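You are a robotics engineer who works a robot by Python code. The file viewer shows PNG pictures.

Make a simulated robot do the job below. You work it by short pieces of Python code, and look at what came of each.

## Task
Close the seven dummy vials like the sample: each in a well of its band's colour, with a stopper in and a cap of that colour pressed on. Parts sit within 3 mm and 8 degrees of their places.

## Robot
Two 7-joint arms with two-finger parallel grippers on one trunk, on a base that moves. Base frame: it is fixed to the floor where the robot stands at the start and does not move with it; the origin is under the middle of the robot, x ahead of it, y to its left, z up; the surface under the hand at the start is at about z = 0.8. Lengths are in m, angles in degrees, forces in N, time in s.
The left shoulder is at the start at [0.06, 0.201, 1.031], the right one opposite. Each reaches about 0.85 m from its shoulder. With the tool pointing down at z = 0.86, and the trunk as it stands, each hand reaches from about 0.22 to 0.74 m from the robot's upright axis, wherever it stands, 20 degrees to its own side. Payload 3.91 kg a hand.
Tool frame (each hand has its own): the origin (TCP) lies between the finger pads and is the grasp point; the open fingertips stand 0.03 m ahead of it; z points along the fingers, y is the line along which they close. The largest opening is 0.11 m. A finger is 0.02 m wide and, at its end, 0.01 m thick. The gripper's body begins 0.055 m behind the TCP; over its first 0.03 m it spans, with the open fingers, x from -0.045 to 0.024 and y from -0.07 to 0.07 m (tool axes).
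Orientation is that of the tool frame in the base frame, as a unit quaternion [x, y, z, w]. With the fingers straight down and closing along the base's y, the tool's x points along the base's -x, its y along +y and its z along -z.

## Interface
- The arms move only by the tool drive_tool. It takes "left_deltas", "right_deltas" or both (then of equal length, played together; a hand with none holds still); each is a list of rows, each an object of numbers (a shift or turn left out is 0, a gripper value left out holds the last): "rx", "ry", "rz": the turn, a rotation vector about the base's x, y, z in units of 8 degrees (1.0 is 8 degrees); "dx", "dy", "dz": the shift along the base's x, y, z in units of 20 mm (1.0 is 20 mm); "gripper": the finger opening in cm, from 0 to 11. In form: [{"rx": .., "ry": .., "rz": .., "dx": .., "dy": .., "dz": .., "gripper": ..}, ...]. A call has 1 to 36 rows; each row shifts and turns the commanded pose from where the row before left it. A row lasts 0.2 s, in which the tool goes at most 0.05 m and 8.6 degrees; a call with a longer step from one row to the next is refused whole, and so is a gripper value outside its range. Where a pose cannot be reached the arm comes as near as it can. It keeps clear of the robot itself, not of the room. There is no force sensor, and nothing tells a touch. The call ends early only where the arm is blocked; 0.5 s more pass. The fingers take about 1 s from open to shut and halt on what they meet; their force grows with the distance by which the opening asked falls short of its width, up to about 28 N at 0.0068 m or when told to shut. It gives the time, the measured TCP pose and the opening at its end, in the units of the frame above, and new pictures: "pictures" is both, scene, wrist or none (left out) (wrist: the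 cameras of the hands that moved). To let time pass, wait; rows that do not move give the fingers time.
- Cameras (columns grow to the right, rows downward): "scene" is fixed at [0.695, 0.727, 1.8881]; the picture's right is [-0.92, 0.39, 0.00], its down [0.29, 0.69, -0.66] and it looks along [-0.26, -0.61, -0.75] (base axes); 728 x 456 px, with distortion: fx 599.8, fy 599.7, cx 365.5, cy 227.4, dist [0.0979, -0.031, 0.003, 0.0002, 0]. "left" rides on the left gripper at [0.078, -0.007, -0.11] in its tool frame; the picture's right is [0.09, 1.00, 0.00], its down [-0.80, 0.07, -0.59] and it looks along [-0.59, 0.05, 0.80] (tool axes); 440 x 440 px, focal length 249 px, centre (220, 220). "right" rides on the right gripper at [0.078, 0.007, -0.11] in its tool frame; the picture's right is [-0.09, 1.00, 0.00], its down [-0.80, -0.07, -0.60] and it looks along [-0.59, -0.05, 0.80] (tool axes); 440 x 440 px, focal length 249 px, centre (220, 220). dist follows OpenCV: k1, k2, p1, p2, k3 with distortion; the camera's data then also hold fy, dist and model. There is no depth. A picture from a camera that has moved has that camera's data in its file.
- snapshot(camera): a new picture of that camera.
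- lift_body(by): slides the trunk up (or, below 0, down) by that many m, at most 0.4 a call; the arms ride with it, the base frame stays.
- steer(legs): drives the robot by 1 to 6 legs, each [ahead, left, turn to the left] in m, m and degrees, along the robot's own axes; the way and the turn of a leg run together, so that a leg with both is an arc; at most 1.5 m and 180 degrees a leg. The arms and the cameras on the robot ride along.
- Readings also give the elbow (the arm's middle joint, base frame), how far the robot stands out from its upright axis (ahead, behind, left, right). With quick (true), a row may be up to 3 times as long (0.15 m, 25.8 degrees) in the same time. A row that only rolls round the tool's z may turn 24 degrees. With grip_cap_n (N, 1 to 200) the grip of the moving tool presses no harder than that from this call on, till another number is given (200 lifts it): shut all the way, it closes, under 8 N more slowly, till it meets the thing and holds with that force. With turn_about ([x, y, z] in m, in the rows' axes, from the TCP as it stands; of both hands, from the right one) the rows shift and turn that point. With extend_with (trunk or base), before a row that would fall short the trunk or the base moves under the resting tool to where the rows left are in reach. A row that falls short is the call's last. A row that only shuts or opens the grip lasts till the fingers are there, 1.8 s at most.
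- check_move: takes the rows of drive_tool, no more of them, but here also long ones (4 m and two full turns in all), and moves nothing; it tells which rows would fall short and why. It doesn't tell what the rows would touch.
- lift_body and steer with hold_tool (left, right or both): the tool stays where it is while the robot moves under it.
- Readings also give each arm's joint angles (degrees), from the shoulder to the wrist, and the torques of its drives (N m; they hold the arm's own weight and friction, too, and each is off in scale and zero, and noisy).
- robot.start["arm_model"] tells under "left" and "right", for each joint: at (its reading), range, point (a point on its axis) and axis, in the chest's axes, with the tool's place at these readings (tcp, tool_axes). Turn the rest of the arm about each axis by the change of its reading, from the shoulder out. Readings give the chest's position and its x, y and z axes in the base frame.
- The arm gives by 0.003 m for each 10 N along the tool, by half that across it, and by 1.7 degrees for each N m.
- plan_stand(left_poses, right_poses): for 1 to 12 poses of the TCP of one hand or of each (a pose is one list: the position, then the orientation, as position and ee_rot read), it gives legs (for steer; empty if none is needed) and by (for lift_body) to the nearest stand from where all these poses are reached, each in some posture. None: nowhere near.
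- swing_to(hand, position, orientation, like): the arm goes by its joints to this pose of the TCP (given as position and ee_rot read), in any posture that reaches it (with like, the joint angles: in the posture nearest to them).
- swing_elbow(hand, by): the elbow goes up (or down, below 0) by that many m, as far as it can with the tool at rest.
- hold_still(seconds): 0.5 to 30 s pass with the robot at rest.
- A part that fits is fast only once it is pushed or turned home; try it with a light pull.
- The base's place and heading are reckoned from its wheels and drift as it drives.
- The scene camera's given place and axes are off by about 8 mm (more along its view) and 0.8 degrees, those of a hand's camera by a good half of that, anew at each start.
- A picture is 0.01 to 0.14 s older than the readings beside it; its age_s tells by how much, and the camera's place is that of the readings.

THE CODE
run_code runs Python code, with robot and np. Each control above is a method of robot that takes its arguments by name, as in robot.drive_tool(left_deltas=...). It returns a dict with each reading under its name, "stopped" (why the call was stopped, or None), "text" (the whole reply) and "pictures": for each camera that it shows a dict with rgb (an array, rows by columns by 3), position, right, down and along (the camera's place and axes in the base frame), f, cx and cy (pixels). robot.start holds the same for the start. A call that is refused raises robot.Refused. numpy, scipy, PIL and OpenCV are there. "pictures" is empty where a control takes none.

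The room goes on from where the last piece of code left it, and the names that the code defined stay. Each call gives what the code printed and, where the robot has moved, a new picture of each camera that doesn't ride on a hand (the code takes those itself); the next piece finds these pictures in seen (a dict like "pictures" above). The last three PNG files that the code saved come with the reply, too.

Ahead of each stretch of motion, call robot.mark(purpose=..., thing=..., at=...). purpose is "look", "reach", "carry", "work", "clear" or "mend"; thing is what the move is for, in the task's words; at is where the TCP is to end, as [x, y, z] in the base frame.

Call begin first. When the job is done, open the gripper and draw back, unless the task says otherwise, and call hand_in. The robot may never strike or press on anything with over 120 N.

Request:
begin()

```text
The code runs in /workdir/runs/start0.
time: 0.0
left_position: [0.3772, 0.0213, 1.1504]
left_ee_rot: [0.0, 1.0, -0.001, -0.001]
left_width: 0.1099
left_joint angles: [-41.3, 20.5, 0.4, 83.0, -15.0, 90.1, 43.4]
left_joint torques: [-3.36, -7.72, 2.17, -6.94, 0.07, -0.03, 0.04]
left_elbow: [0.1457, 0.233, 1.3545]
right_position: [0.328, -0.3968, 1.0811]
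right_ee_rot: [0.0, 1.0, 0.0, -0.001]
right_width: 0.1099
right_joint angles: [19.2, -4.7, -0.4, 100.2, -19.3, 78.2, -16.6]
right_joint torques: [-1.7, -6.09, 1.74, -5.72, -0.14, 0.07, 0.03]
right_elbow: [0.0316, -0.3099, 1.3499]
trunk travel left (down, up): [-0.475, 0.115]
robot x, y, heading: [-0.0023, -0.0006, 0.1]
stands out: [0.43, 0.287, 0.31, 0.466]
chest position: [0.0012, -0.0009, 1.0304]
chest axes: [[1.0, 0.0, -0.0011], [0.0, 1.0, 0.0007], [0.0011, -0.0007, 1.0]]
at 0 s; pictures: scene
```

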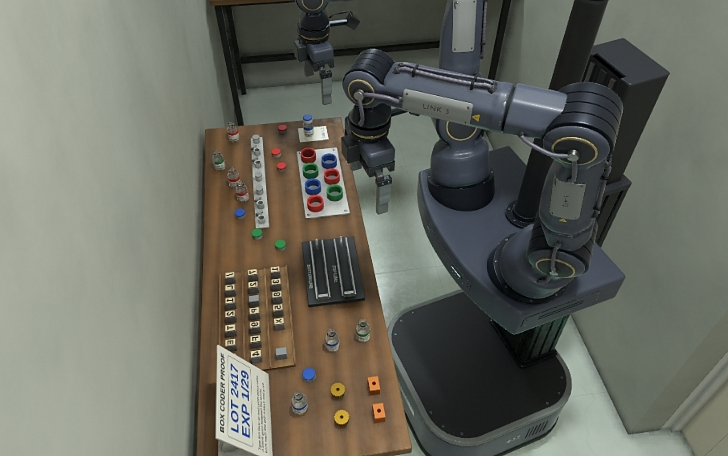

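```python
from PIL import Image
import cv2, json
print(robot.start.keys())
print(robot.start['text'])
print(json.dumps(robot.start['arm_model'],default=str))
pics={}
for c in ['scene','left','right']:
    r=robot.snapshot(camera=c)
    p=r['pictures'][c]; pics[c]=p
    print({k:v for k,v in p.items() if k!='rgb'})
im=Image.fromarray(pics['scene']['rgb']).crop((180,90,430,456)).resize((1000,1464),Image.LANCZOS); im.save('s.png')
Image.fromarray(pics['left']['rgb']).resize((880,880),Image.LANCZOS).save('l.png')
Image.fromarray(pics['right']['rgb']).resize((880,880),Image.LANCZOS).save('r.png')
```

```text
dict_keys(['stopped', 'text', 'time', 'left_position', 'left_ee_rot', 'left_width', 'left_joint angles', 'left_joint torques', 'left_elbow', 'right_position', 'right_ee_rot', 'right_width', 'right_joint angles', 'right_joint torques', 'right_elbow', 'trunk travel left (down, up)', 'robot x, y, heading', 'stands out', 'chest position', 'chest axes', 'pictures', 'arm_model'])
time: 0.0
left_position: [0.3772, 0.0213, 1.1504]
left_ee_rot: [0.0, 1.0, -0.001, -0.001]
left_width: 0.1099
left_joint angles: [-41.3, 20.5, 0.4, 83.0, -15.0, 90.1, 43.4]
left_joint torques: [-3.36, -7.72, 2.17, -6.94, 0.07, -0.03, 0.04]
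left_elbow: [0.1457, 0.233, 1.3545]
right_position: [0.328, -0.3968, 1.0811]
right_ee_rot: [0.0, 1.0, 0.0, -0.001]
right_width: 0.1099
right_joint angles: [19.2, -4.7, -0.4, 100.2, -19.3, 78.2, -16.6]
right_joint torques: [-1.7, -6.09, 1.74, -5.72, -0.14, 0.07, 0.03]
right_elbow: [0.0316, -0.3099, 1.3499]
trunk travel left (down, up): [-0.475, 0.115]
robot x, y, heading: [-0.0023, -0.0006, 0.1]
stands out: [0.43, 0.287, 0.31, 0.466]
chest position: [0.0012, -0.0009, 1.0304]
chest axes: [[1.0, 0.0, -0.0011], [0.0, 1.0, 0.0007], [0.0011, -0.0007, 1.0]]
{"left": {"at": [-41.31, 20.53, 0.38, 82.98, -14.97, 90.13, 43.45], "range": [[-129.0, 129.0], [-84.0, 118.0], [-147.0, 147.0], [2.0, 152.0], [-164.0, 164.0], [-115.0, 115.0], [-172.0, 172.0]], "point": [[0.059, 0.1469, -0.151], [0.0588, 0.2022, 0.0001], [0.0854, 0.2128, 0.0974], [0.1475, 0.2375, 0.3244], [0.22, 0.1688, 0.3248], [0.374, 0.0229, 0.3255], [0.3741, 0.0229, 0.2555]], "axis": [[-0.0011, 0.3436, 0.9391], [0.6604, 0.7055, -0.2574], [-0.2623, -0.1044, -0.9593], [0.665, 0.7008, -0.2581], [-0.7261, 0.6876, -0.0037], [0.6876, 0.7261, 0.0002], [-0.0012, 0.0009, 1.0]], "slides": [false, false, false, false, false, false, false], "tcp": [0.3743, 0.0227, 0.1205], "tool_axes": [[-1.0, 0.0, -0.0012], [0.0, 1.0, -0.0008], [0.0012, -0.0009, -1.0]]}, "right": {"at": [19.15, -4.73, -0.38, 100.2, -19.29, 78.25, -16.61], "range": [[-129.0, 129.0], [-84.0, 118.0], [-147.0, 147.0], [2.0, 152.0], [-164.0, 164.0], [-115.0, 115.0], [-172.0, 172.0]], "point": [[0.059, -0.1456, -0.1508], [0.0588, -0.2006, 0.0004], [0.0508, -0.2327, 0.0963], [0.0321, -0.3073, 0.3201], [0.1258, -0.3353, 0.2998], [0.3249, -0.3947, 0.2569], [0.325, -0.3947, 0.1869]], "axis": [[0.0011, 0.3422, -0.9396], [0.3277, 0.8876, 0.3236], [-0.0789, -0.3156, 0.9456], [0.3339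, 0.8854, 0.3234], [0.9385, -0.2799, -0.2024], [0.2858, 0.9583, 0.0], [0.0012, -0.0004, -1.0]], "slides": [false, false, false, false, false, false, false], "tcp": [0.3252, -0.3948, 0.0519], "tool_axes": [[-1.0, 0.0, -0.0012], [0.0, 1.0, -0.0004], [0.0012, -0.0004, -1.0]]}}
{'position': array([0.695 , 0.727 , 1.8881]), 'right': array([-0.9222,  0.3867,  0.    ]), 'down': array([ 0.2905,  0.6929, -0.6599]), 'along': array([-0.2552, -0.6086, -0.7513]), 'f': 599.8, 'cx': 365.5, 'cy': 227.4, 'fy': 599.7, 'dist': array([ 0.0979, -0.031 ,  0.003 ,  0.0002,  0.    ]), 'model': 'radial', 'age_s': 0.077}
{'position': array([0.2979, 0.0134, 1.2616]), 'right': array([-8.810e-02,  9.961e-01,  1.000e-04]), 'down': array([0.8008, 0.0708, 0.5947]), 'along': array([ 0.5924,  0.0525, -0.8039]), 'f': 249.4, 'cx': 220.0, 'cy': 220.0, 'age_s': 0.077}
{'position': array([ 0.2492, -0.3917,  1.1907]), 'right': array([8.780e-02, 9.961e-01, 8.000e-04]), 'down': array([ 0.8014, -0.0711,  0.5939]), 'along': array([ 0.5916, -0.0515, -0.8046]), 'f': 249.4, 'cx': 220.0, 'cy': 220.0, 'age_s': 0.09}
at 0 s; pictures: s.png, l.png, r.png
```

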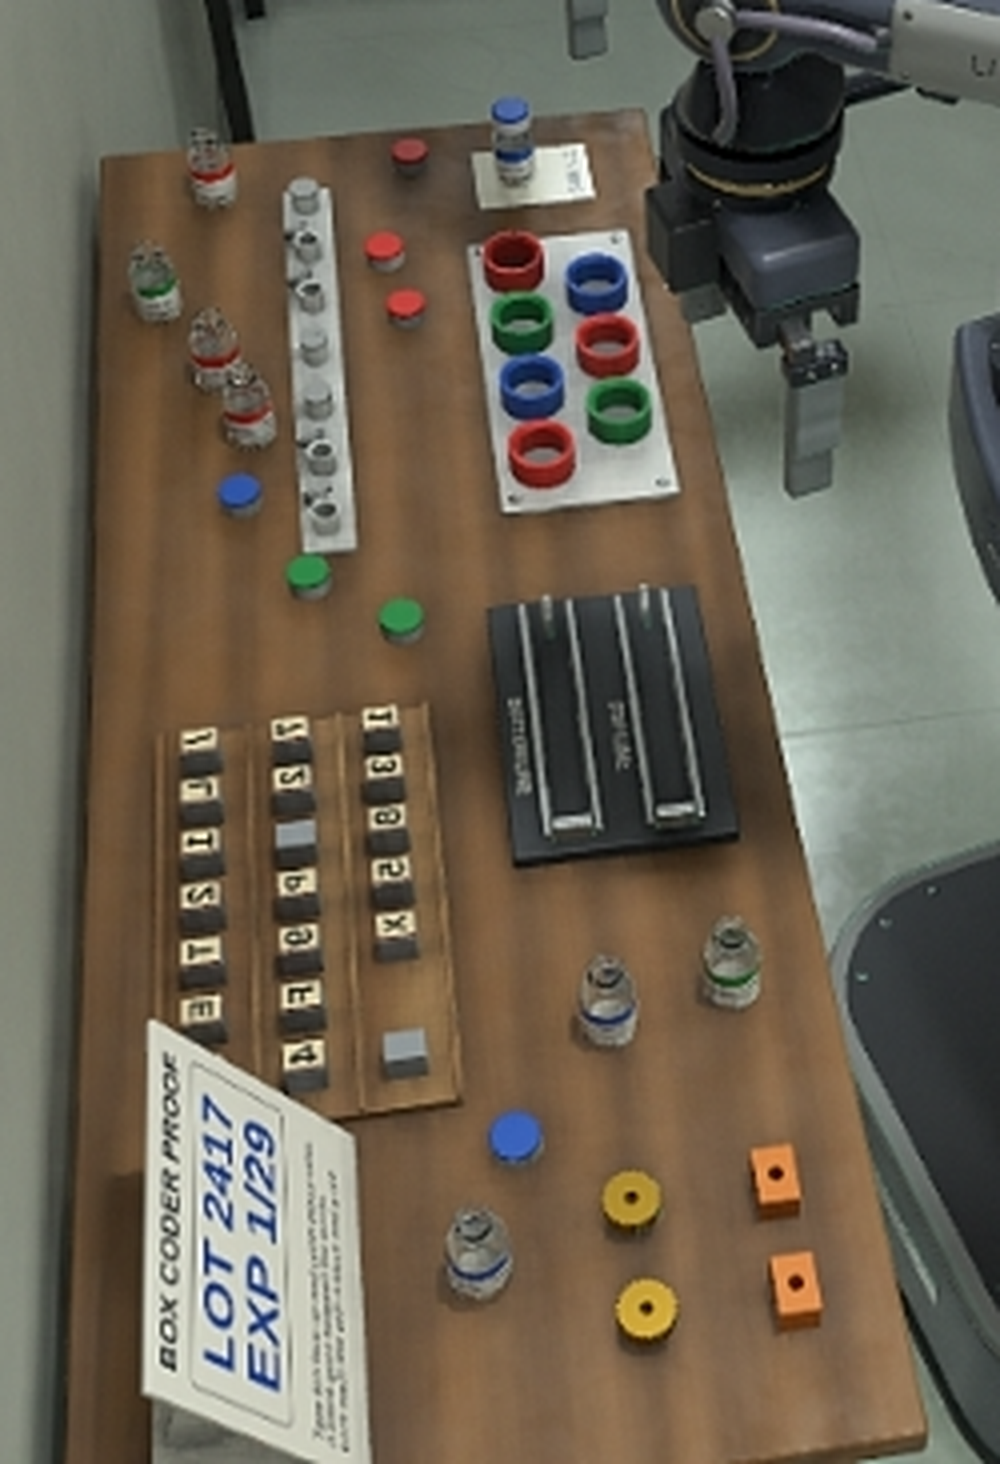

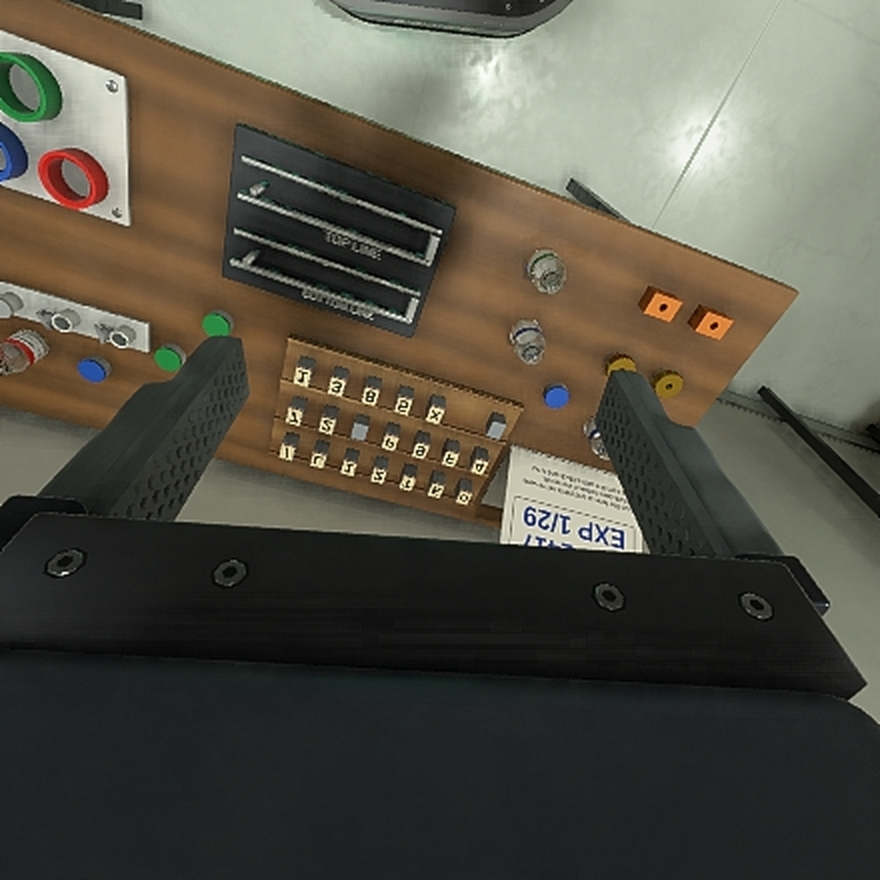

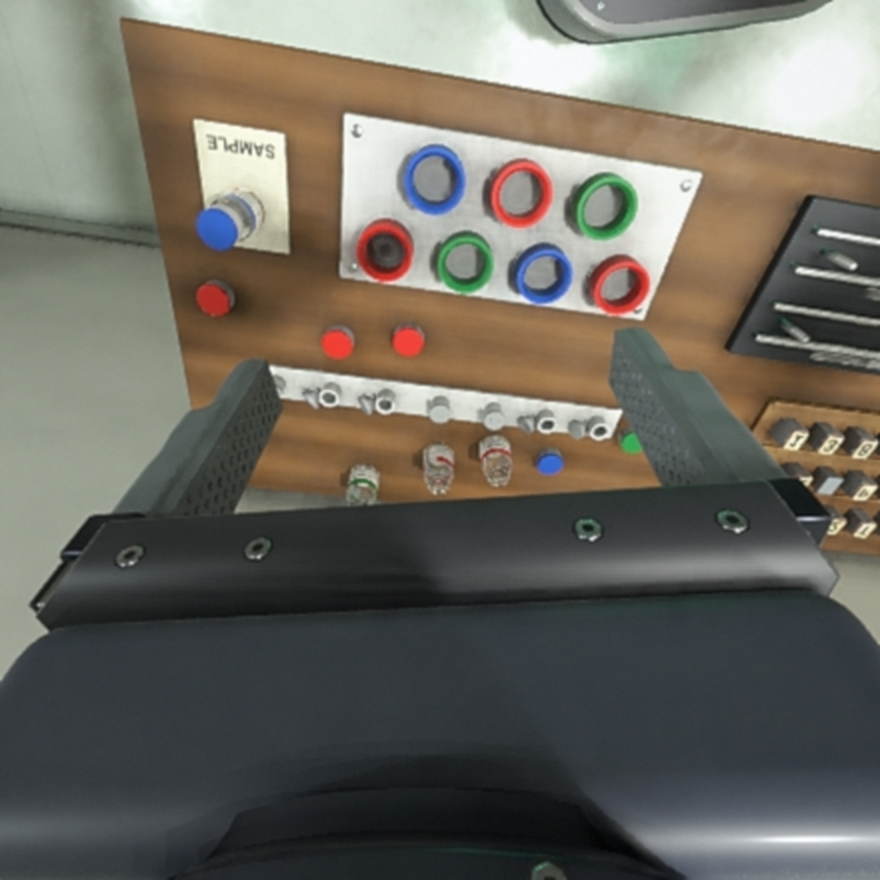

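```python
def crop(p,box,s,name,interp=Image.BICUBIC):
    im=Image.fromarray(p['rgb'] if isinstance(p,dict) else p).crop(box)
    im=im.resize((im.width*s,im.height*s),interp); im.save(name); return im
crop(pics['scene'],(200,105,350,255),8,'s.png')
crop(pics['right'],(80,40,360,270),5,'r.png')
crop(pics['left'],(0,100,140,220),8,'l.png')
```

```text
at 0 s; pictures: s.png, r.png, l.png
```

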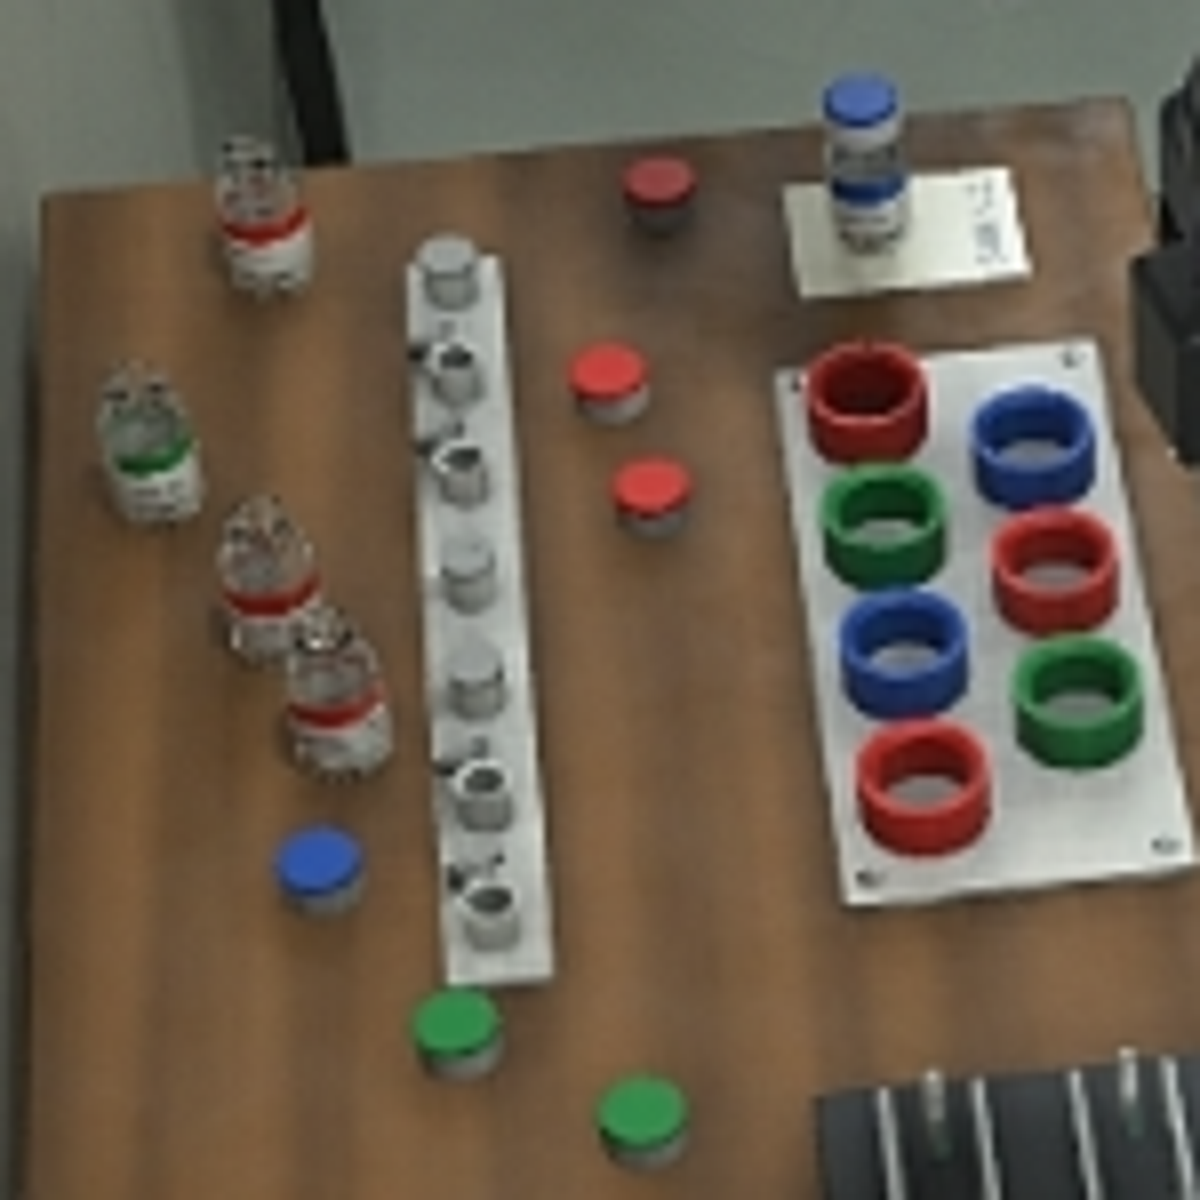

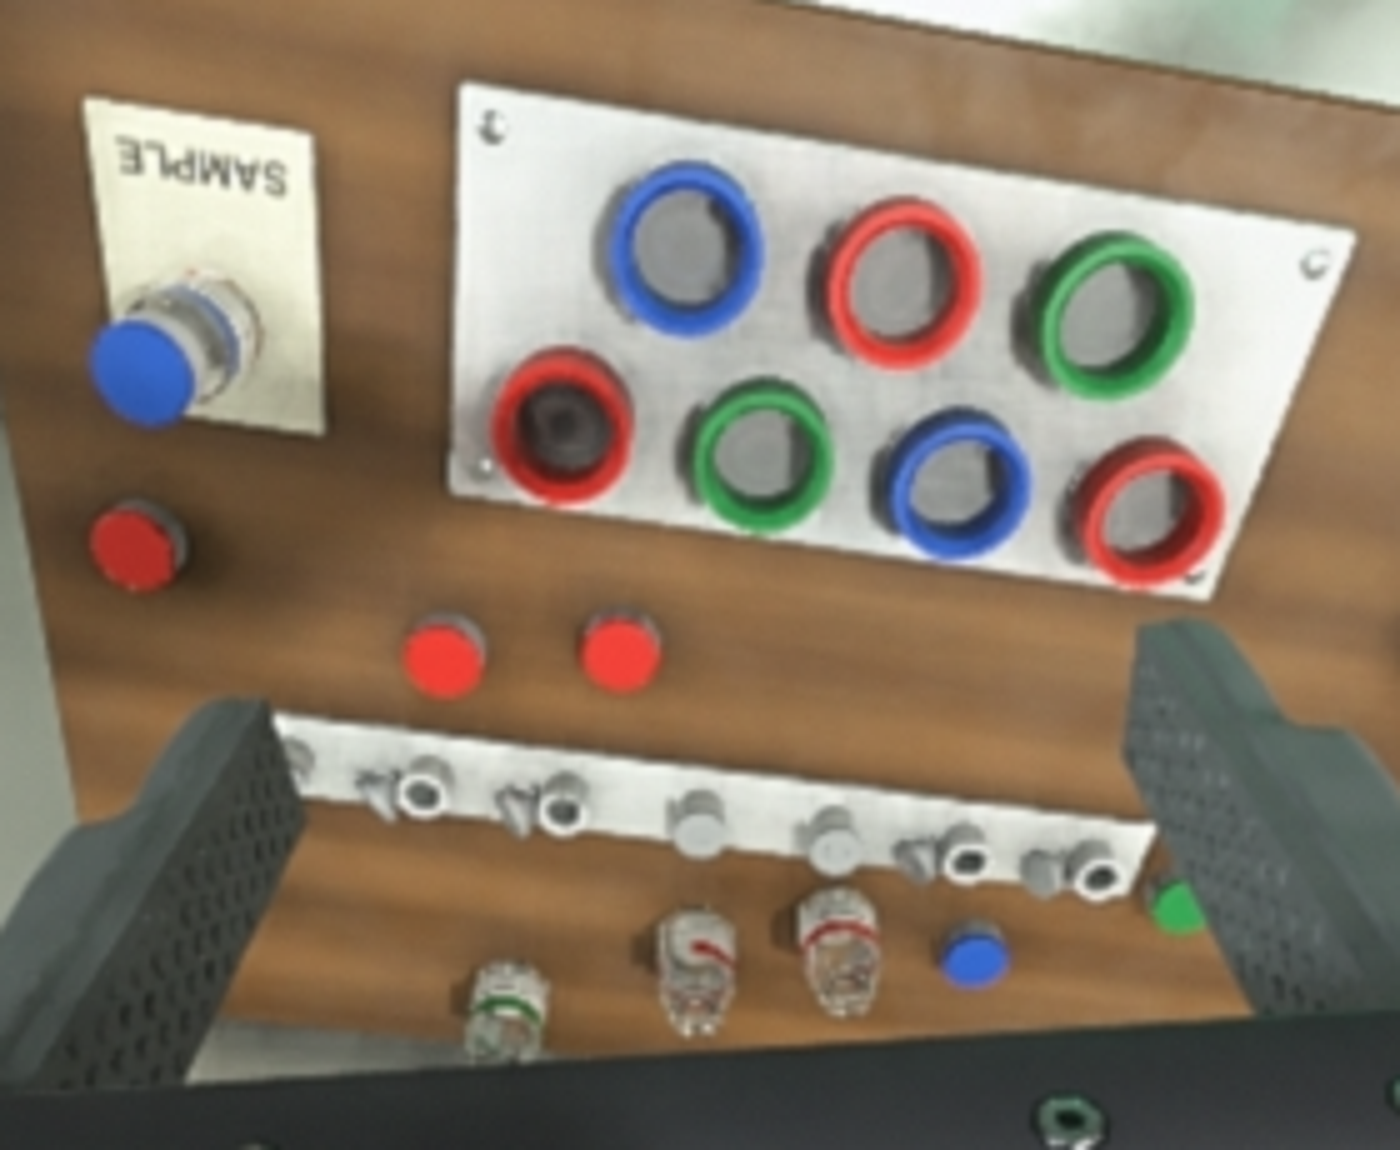

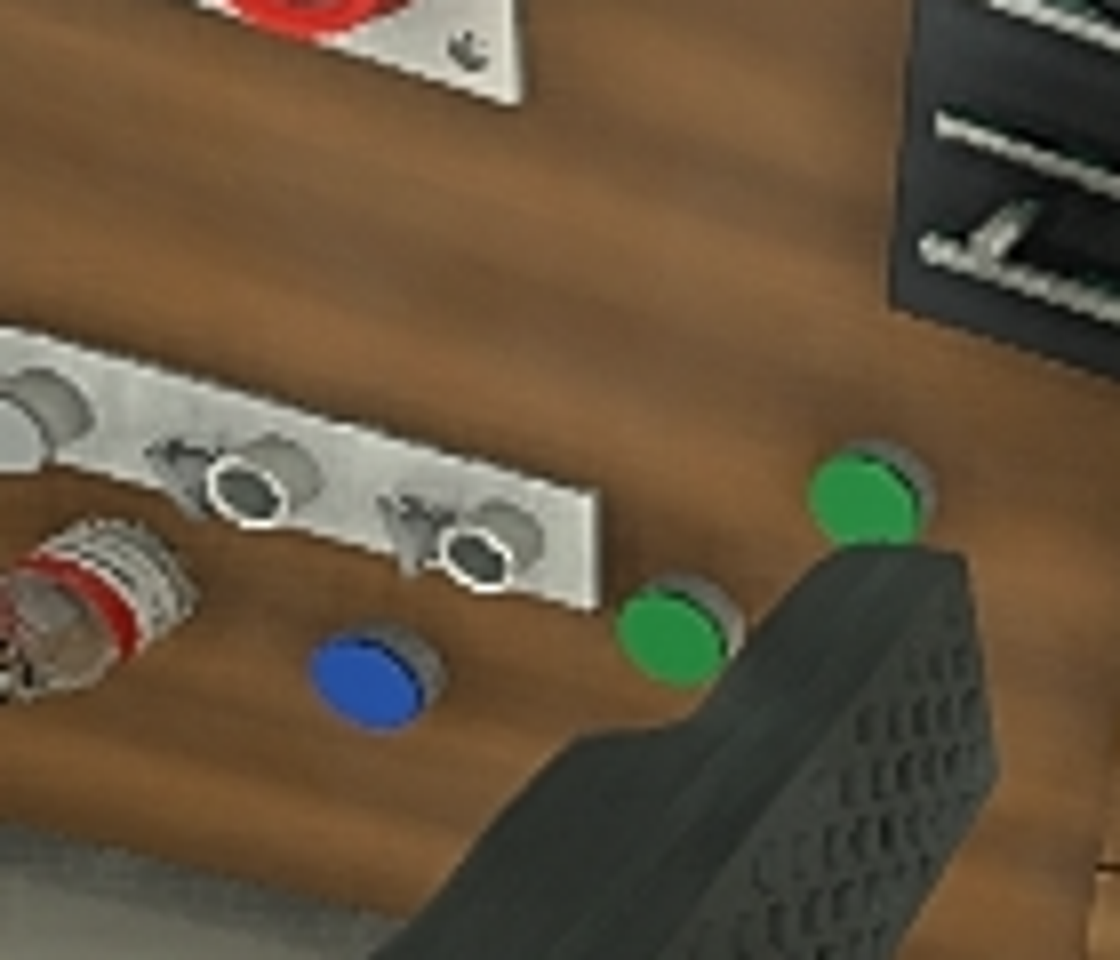

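```python
from scipy.spatial.transform import Rotation as Rot
def ray(p,u,v):
    fy=p.get('fy',p['f'])
    if 'dist' in p and p['dist'] is not None:
        K=np.array([[p['f'],0,p['cx']],[0,fy,p['cy']],[0,0,1]])
        x,y=cv2.undistortPoints(np.array([[[u,v]]],float),K,np.array(p['dist']))[0,0]
    else:
        x,y=(u-p['cx'])/p['f'],(v-p['cy'])/fy
    d=np.array(p['along'])+x*np.array(p['right'])+y*np.array(p['down'])
    return np.array(p['position']),d/np.linalg.norm(d)
def onz(p,u,v,z):
    o,d=ray(p,u,v); return o+d*(z-o[2])/d[2]
def proj(p,X):
    X=np.atleast_2d(X)-p['position']
    x=X@p['right']/(X@p['along']); y=X@p['down']/(X@p['along'])
    if 'dist' in p and p['dist'] is not None:
        k1,k2,p1,p2,k3=p['dist']; r2=x*x+y*y; k=1+k1*r2+k2*r2**2+k3*r2**3
        x,y=x*k+2*p1*x*y+p2*(r2+2*x*x), y*k+p1*(r2+2*y*y)+2*p2*x*y
    return np.stack([p['cx']+p['f']*x,p['cy']+p.get('fy',p['f'])*y],-1)
def tri(obs):
    A=np.zeros((3,3));b=np.zeros(3);rs=[]
    for p,u,v in obs:
        o,d=ray(p,u,v);M=np.eye(3)-np.outer(d,d);A+=M;b+=M@o;rs.append((o,M))
    X=np.linalg.solve(A,b)
    return X,[round(float(np.linalg.norm(M@(X-o))*1000),1) for o,M in rs]
np.set_printoptions(precision=4,suppress=True,linewidth=150)
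S,L,R=pics['scene'],pics['left'],pics['right']
s=lambda u,v:(S,200+u/8,105+v/8)
r=lambda u,v:(R,80+u/5,40+v/5)
l=lambda u,v:(L,0+u/8,100+v/8)
for n,o in dict(capR1=[s(660,180),r(132,548)],capR2=[s(609,370),r(442,660)],capR3=[s(652,484),r(621,654)],
 capB=[s(319,858),r(974,959),l(366,683)],capG1=[s(457,1020),l(670,637)],capG2=[s(643,1108),l(864,500)],
 sample=[s(861,98),r(142,372)],plate1=[s(1095,340),r(462,84)],plate2=[s(776,372),r(450,490)],plate3=[s(845,903),r(1210,600),l(520,103)],
 st7=[s(491,902),r(1099,877),l(476,558)],st6=[s(486,783),r(967,860),l(246,490)],st5=[s(474,668),r(835,852)],st4=[s(468,560),r(700,835)],st3=[s(461,458),r(563,811)],st2=[s(455,357),r(423,794)],
 wR1=[s(868,385),r(562,428)],wB1=[s(1034,430),r(686,250)],wR3=[s(924,770),r(1152,514)]).items():
    print(n,*tri(o), [onz(*x,0.81) for x in o])
```

```text
capR1 [ 0.3893 -0.5979  0.7878] [6.5, 6.5] [array([ 0.3988, -0.5786,  0.81  ]), array([ 0.3766, -0.5816,  0.81  ])]
capR2 [ 0.4368 -0.5019  0.7932] [6.9, 6.9] [array([ 0.4447, -0.4903,  0.81  ]), array([ 0.4228, -0.4927,  0.81  ])]
capR3 [ 0.44   -0.4393  0.7954] [7.8, 7.8] [array([ 0.4484, -0.4312,  0.81  ]), array([ 0.4259, -0.4332,  0.81  ])]
capB [ 0.5819 -0.3169  0.8017] [9.4, 9.9, 8.3] [array([ 0.592 , -0.3103,  0.81  ]), array([ 0.5674, -0.3113,  0.81  ]), array([ 0.5744, -0.3194,  0.81  ])]
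capG1 [ 0.5686 -0.2533  0.7847] [0.1, 0.1] [array([ 0.5716, -0.2309,  0.81  ]), array([ 0.5542, -0.239 ,  0.81  ])]
capG2 [ 0.5265 -0.1972  0.7835] [1.8, 1.8] [array([ 0.5312, -0.1771,  0.81  ]), array([ 0.5126, -0.1839,  0.81  ])]
sample [ 0.3255 -0.5515  0.8397] [6.6, 6.6] [array([ 0.3192, -0.5947,  0.81  ]), array([ 0.326, -0.56 ,  0.81 ])]
plate1 [ 0.2737 -0.461   0.7884] [8.2, 8.2] [array([ 0.2889, -0.4419,  0.81  ]), array([ 0.2653, -0.4539,  0.81  ])]
plate2 [ 0.3816 -0.4885  0.7853] [7.4, 7.4] [array([ 0.3935, -0.4679,  0.81  ]), array([ 0.3674, -0.4784,  0.81  ])]
plate3 [ 0.4361 -0.2429  0.7962] [11.4, 8.8, 7.6] [array([ 0.4507, -0.2309,  0.81  ]), array([ 0.4239, -0.2418,  0.81  ]), array([ 0.4271, -0.2411,  0.81  ])]
st7 [ 0.5392 -0.2731  0.8094] [9.7, 9.7, 8.3] [array([ 0.5491, -0.2726,  0.81  ]), array([ 0.5317, -0.2663,  0.81  ]), array([ 0.5363, -0.2813,  0.81  ])]
st6 [ 0.5267 -0.3227  0.809 ] [9.6, 9.2, 8.8] [array([ 0.5365, -0.3213,  0.81  ]), array([ 0.5195, -0.3159,  0.81  ]), array([ 0.523, -0.331,  0.81 ])]
st5 [ 0.521  -0.3678  0.8065] [6.9, 6.9] [array([ 0.5259, -0.3712,  0.81  ]), array([ 0.5116, -0.3645,  0.81  ])]
st4 [ 0.5092 -0.4175  0.8054] [6.5, 6.5] [array([ 0.5139, -0.4196,  0.81  ]), array([ 0.4997, -0.4135,  0.81  ])]
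st3 [ 0.497 -0.468  0.802] [7.2, 7.2] [array([ 0.5025, -0.4673,  0.81  ]), array([ 0.485 , -0.4617,  0.81  ])]
st2 [ 0.4852 -0.5183  0.8012] [6.9, 6.9] [array([ 0.4904, -0.5163,  0.81  ]), array([ 0.4735, -0.5104,  0.81  ])]
wR1 [ 0.3603 -0.4462  0.8073] [8.2, 8.2] [array([ 0.3672, -0.4499,  0.81  ]), array([ 0.3522, -0.4416,  0.81  ])]
wB1 [ 0.3162 -0.4041  0.8086] [8.4, 8.4] [array([ 0.3237, -0.4076,  0.81  ]), array([ 0.3083, -0.4005,  0.81  ])]
wR3 [ 0.4024 -0.2678  0.8107] [9.4, 9.4] [array([ 0.41  , -0.2743,  0.81  ]), array([ 0.3938, -0.264 ,  0.81  ])]
at 0 s; pictures: none, as the robot has not moved
```

```python
st=robot.start
def toolT(res,h): return np.array(res[h+'_position']),Rot.from_quat(res[h+'_ee_rot']).as_matrix()
NOM={}
for h in ['left','right']:
    t,Rm=toolT(st,h);p=pics[h]
    C=Rm.T@np.stack([p['right'],p['down'],p['along']],1); c=Rm.T@(p['position']-t)
    NOM[h]=(c,C);print(h,c,C.T)
    im=cv2.resize(p['rgb'],None,fx=4,fy=4,interpolation=cv2.INTER_CUBIC)
    for sy in(-1,1):
        for x in(-.01,.01):
            for y in(.055,.065):
                for z in (0.03,):
                    uv=proj(p,t+Rm@np.array([x,sy*y,z]))[0]
                    cv2.circle(im,(int(uv[0]*4),int(uv[1]*4)),3,(255,255,0),-1)
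    Image.fromarray(im[560:1200,200:1600]).save(h[0]+'.png')
for n,(u,v) in dict(RA=(340,745),RB=(275,630),G=(158,492),RC=(268,265)).items(): print(n,onz(*s(u,v),0.785))
s4=lambda u,v:(S,180+u/4,90+v/4)
for n,(u,v) in dict(G2=(731,985),B1=(608,1025),B2=(478,1275),capB2=(515,1150)).items(): print(n,onz(*s4(u,v),0.785))
print(r0:=robot.snapshot(camera='right')['text'])
```

```text
left [ 0.0795 -0.0081 -0.111 ] [[ 0.0881  0.9961 -0.0019]
 [-0.7996  0.0696 -0.5964]
 [-0.594   0.0541  0.8026]]
right [ 0.079   0.0051 -0.1094] [[-0.0878  0.9961 -0.001 ]
 [-0.8002 -0.0711 -0.5955]
 [-0.5932 -0.0515  0.8034]]
RA [ 0.5708 -0.3796  0.785 ]
RB [ 0.5765 -0.4383  0.785 ]
G [ 0.5954 -0.5172  0.785 ]
RC [ 0.5322 -0.6166  0.785 ]
G2 [0.4435 0.1122 0.785 ]
B1 [0.5114 0.1092 0.785 ]
B2 [0.6158 0.2109 0.785 ]
capB2 [0.5786 0.1567 0.785 ]
taken
at 0 s; pictures: l.png, r.png
```

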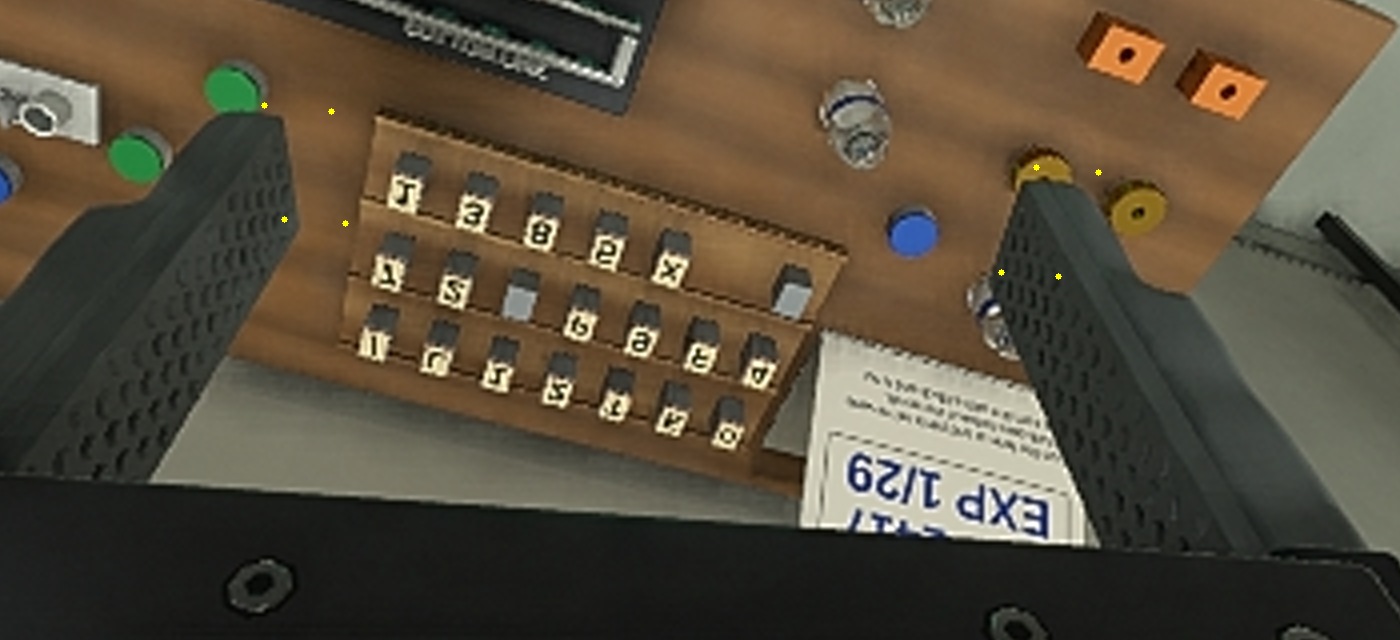

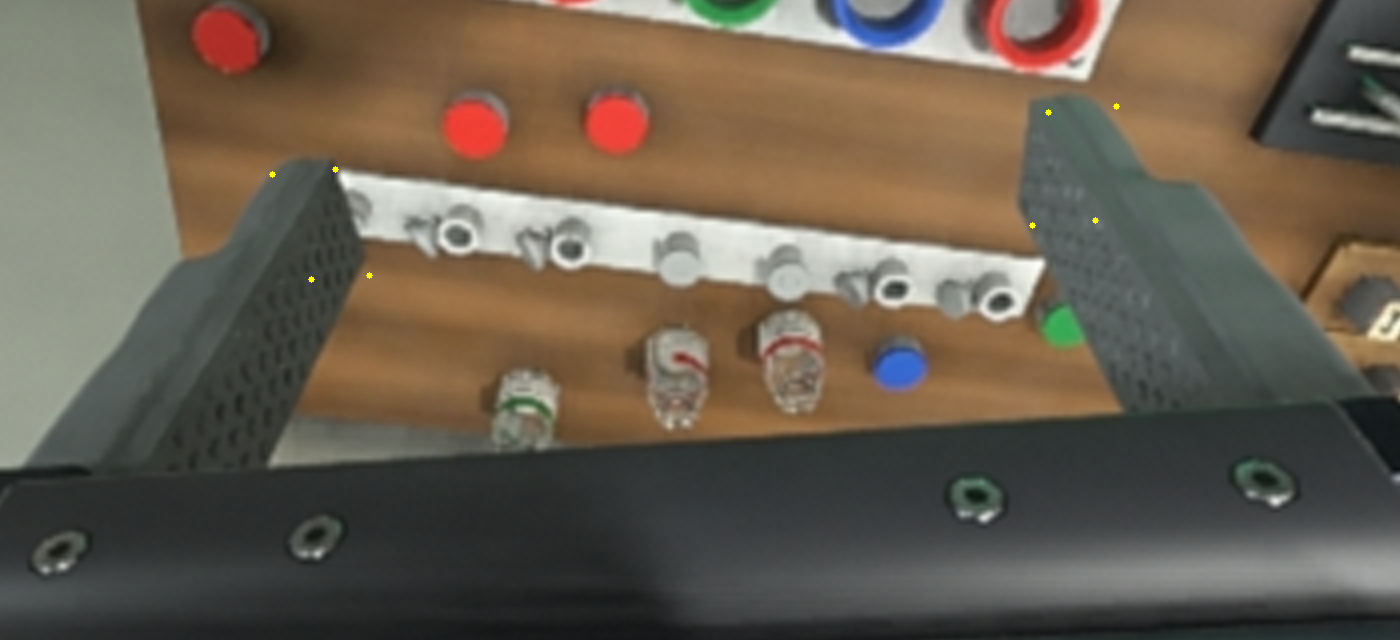

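```python
import pickle
R0=Rot.from_quat([0,1,0,0])
def ori(yaw,tilt=0.,roll=0.):
    # yaw about base z; tilt>0: fingers lean forward (tip away from robot); roll about forward axis
    return Rot.from_euler('z',yaw,degrees=True)*Rot.from_euler('x',roll,degrees=True)*Rot.from_euler('y',-tilt,degrees=True)*R0
CMD={h:[np.array(st[h+'_position'],float),Rot.from_quat(st[h+'_ee_rot']),11.0] for h in['left','right']}
LAST=st; V=[]
def addview(h,p,res,tag=''):
    V.append(dict(h=h,p=p,t=np.array(res[h+'_position']) if h!='scene' else None,q=res[h+'_ee_rot'] if h!='scene' else None,w=res[h+'_width'] if h!='scene' else None,tag=tag,cmd=None if h=='scene' else (CMD[h][0].copy(),CMD[h][1].as_quat())))
    return len(V)-1
addview('scene',S,st,'start');addview('left',L,st,'start');addview('right',R,st,'start')
def plan(h,wps,v=0.16,w=35.,blend=0.03,minrows=1,start=None,ease=True):
    """wps: list of (pos,rot or None,grip or None). rounded polyline, eased speed"""
    p0,r0,g0=start or CMD[h]
    P=[np.array(p0,float)];Q=[r0];G=[g0]
    for wp in wps:
        P.append(np.array(wp[0],float));Q.append(wp[1] if len(wp)>1 and wp[1] is not None else Q[-1]);G.append(wp[2] if len(wp)>2 and wp[2] is not None else G[-1])
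    vs=v if hasattr(v,'__len__') else [v]*len(wps)
    T=[0]
    for i in range(len(wps)):
        T.append(T[-1]+max(np.linalg.norm(P[i+1]-P[i])/vs[i],np.degrees((Q[i+1]*Q[i].inv()).magnitude())/w,0.02))
    T=np.array(T);N=600;ts=np.linspace(0,T[-1],N)
    X=np.stack([np.interp(ts,T,[p[k] for p in P]) for k in range(3)],1)
    for i in range(1,len(P)-1):   # round corners
        la,lb=np.linalg.norm(P[i]-P[i-1]),np.linalg.norm(P[i+1]-P[i])
        if min(la,lb)<1e-5: continue
        fa,fb=min(blend/la,.5),min(blend/lb,.5)
        ta,tb=T[i]-fa*(T[i]-T[i-1]),T[i]+fb*(T[i+1]-T[i])
        A,B=P[i]+fa*(P[i-1]-P[i]),P[i]+fb*(P[i+1]-P[i])
        m=(ts>=ta)&(ts<=tb);u=np.interp(ts[m],[ta,T[i],tb],[0,.5,1])[:,None]
        X[m]=(1-u)**2*A+2*u*(1-u)*P[i]+u*u*B
    e=min(0.4,T[-1]) if ease else 0
    n=max(minrows,int(np.ceil((T[-1]+e)/0.2)))
    tt=np.linspace(0,1,1001);a=max(e/(T[-1]+e),1e-6)
    sp=np.minimum(1,np.minimum(tt/a,(1-tt)/a));cs=np.cumsum(sp);cs=(cs-cs[0])/(cs[-1]-cs[0])
    tk=np.interp(np.arange(1,n+1)/n,tt,cs)*T[-1]
    rows=[];pp,rp=P[0],Q[0]
    for t in tk:
        x=np.array([np.interp(t,ts,X[:,k]) for k in range(3)])
        i=min(np.searchsorted(T,t,side='right')-1,len(wps)-1);f=(t-T[i])/(T[i+1]-T[i])
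        q=Rot.from_rotvec((Q[i+1]*Q[i].inv()).as_rotvec()*f)*Q[i]
        d=(x-pp)/0.02;rv=np.degrees((q*rp.inv()).as_rotvec())/8
        row=dict(dx=d[0],dy=d[1],dz=d[2],rx=rv[0],ry=rv[1],rz=rv[2])
        if G[i+1]!=g0 or any(g!=g0 for g in G[:i+1]): row['gripper']=G[i+1]
        rows.append({k:float(x_) for k,x_ in row.items()});pp,rp=x,q
    return rows,[P[-1],Q[-1],G[-1]]
def report(h,res):
    t=np.array(res[h+'_position']);q=Rot.from_quat(res[h+'_ee_rot'])
    print(h,'t=%.1f'%res['time'],'pos',t,'err mm',np.round((t-CMD[h][0])*1000,1),'rot err',np.round(np.degrees((q*CMD[h][1].inv()).as_rotvec()),2),'w',res[h+'_width'],'stopped',res['stopped'])
def go(h,wps,pic=True,tag='',cap=None,**kw):
    global LAST
    rows,end=plan(h,wps,**kw)
    args={h+'_deltas':rows}
    if cap: args['grip_cap_n']=cap
    res=robot.drive_tool(**args);CMD[h]=end;LAST=res;report(h,res)
    if res['stopped']: print(res['text'])
    if pic: return snap(h,tag)
def snap(h,tag=''):
    p=robot.snapshot(camera=h)['pictures'][h]
    i=addview(h,p,LAST,tag)
    if h!='scene':
        t,Rm=toolT(LAST,h);print(' view',i,'cam in tool',Rm.T@(p['position']-t))
    return i
def show(i,name='a.png',box=(0,0,440,280),s=3): return crop(V[i]['p'],box,s,name)
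robot.mark(purpose='reach',thing='red vial',at=[0.565,-0.385,0.86])
i=go('right',[((0.42,-0.40,1.00),ori(-7))],tag='way');show(i,'a.png')
i=go('right',[((0.51,-0.39,0.93),ori(-14))],tag='way');show(i,'b.png')
print(LAST['text'])
```

```text
right t=2.4 pos [ 0.4189 -0.401   1.0021] err mm [-1.1 -1.   2.1] rot err [-0.01 -0.11 -0.11] w 0.1099 stopped None
 view 3 cam in tool [ 0.0783  0.0064 -0.1096]
right t=4.0 pos [ 0.5095 -0.3871  0.9317] err mm [-0.5  2.9  1.7] rot err [ 0.13  0.1  -0.01] w 0.1099 stopped None
 view 4 cam in tool [ 0.0777  0.0058 -0.1082]
time: 4.0
left_position: [0.3768, 0.0212, 1.1506]
left_ee_rot: [0.0, 1.0, 0.0, -0.001]
left_width: 0.1099
left_joint angles: [-41.4, 20.4, 0.4, 83.1, -15.0, 90.2, 43.6]
left_joint torques: [-3.4, -7.36, 2.13, -7.47, 0.07, -0.01, -0.02]
left_elbow: [0.1465, 0.2364, 1.3555]
right_position: [0.5095, -0.3871, 0.9317]
right_ee_rot: [0.122, 0.993, 0.001, -0.001]
right_width: 0.1099
right_joint angles: [15.7, 32.5, -2.0, 80.4, -20.3, 62.5, 5.4]
right_joint torques: [-5.31, -13.45, 1.63, -4.87, -0.12, -0.01, 0.06]
right_elbow: [0.2352, -0.3456, 1.2821]
right joints allow a turn about the tool's z of: [220.0, -190.0]
trunk travel left (down, up): [-0.475, 0.115]
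robot x, y, heading: [-0.0023, -0.0006, 0.1]
stands out: [0.558, 0.287, 0.31, 0.458]
chest position: [0.0016, -0.0021, 1.0308]
chest axes: [[1.0, 0.0, -0.0018], [0.0, 1.0, 0.0008], [0.0018, -0.0008, 1.0]]
at 4 s; pictures: scene, a.png, b.png
```

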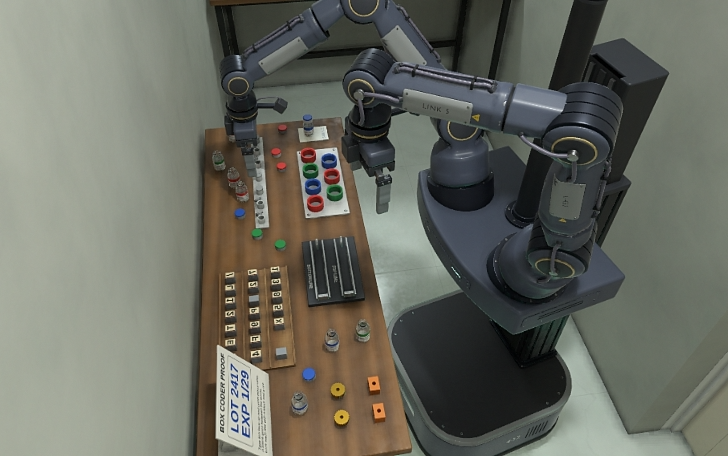

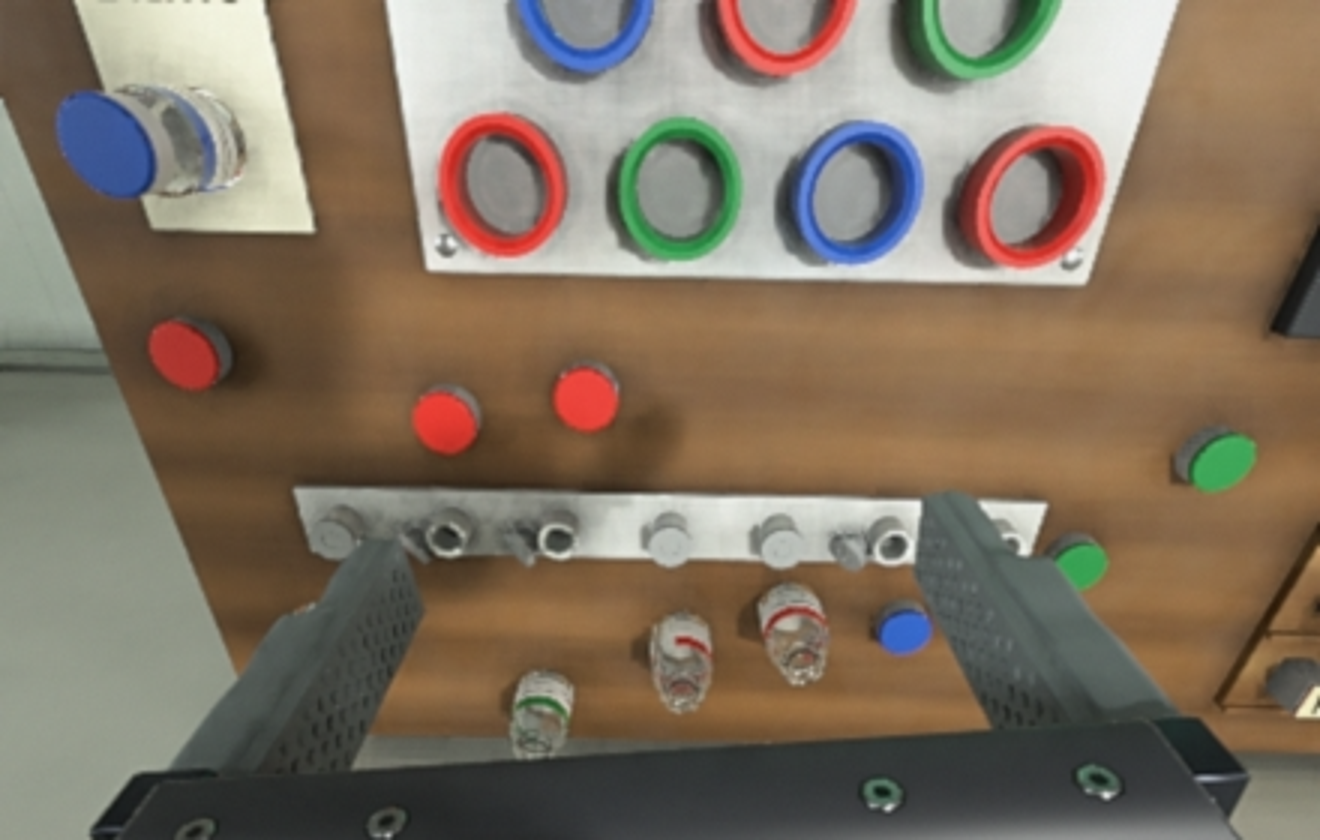

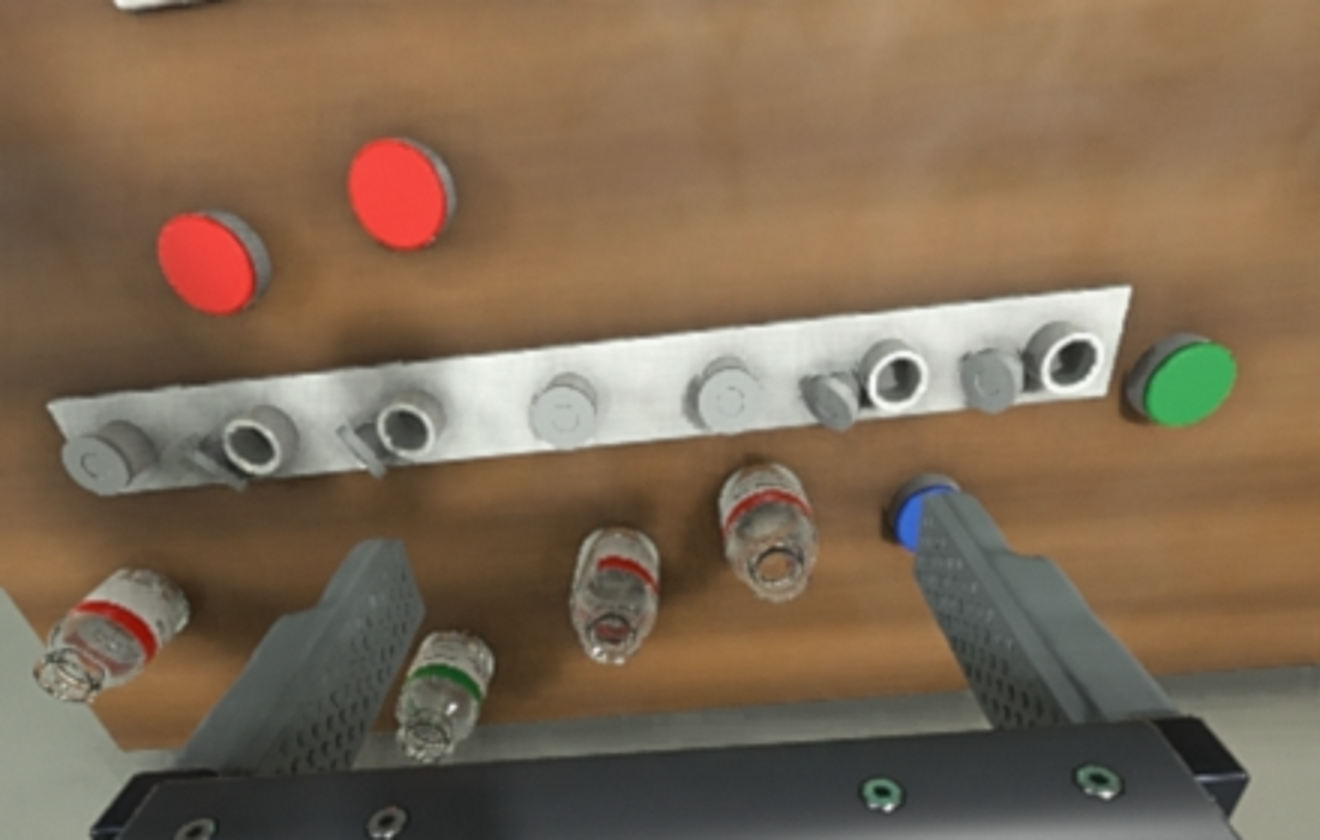

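```python
crop(V[4]['p'],(10,115,160,175),10,'a.png')
crop(V[4]['p'],(220,95,380,155),10,'b.png')
crop(V[4]['p'],(165,110,285,230),10,'c.png')
```

```text
at 4 s; pictures: a.png, b.png, c.png
```

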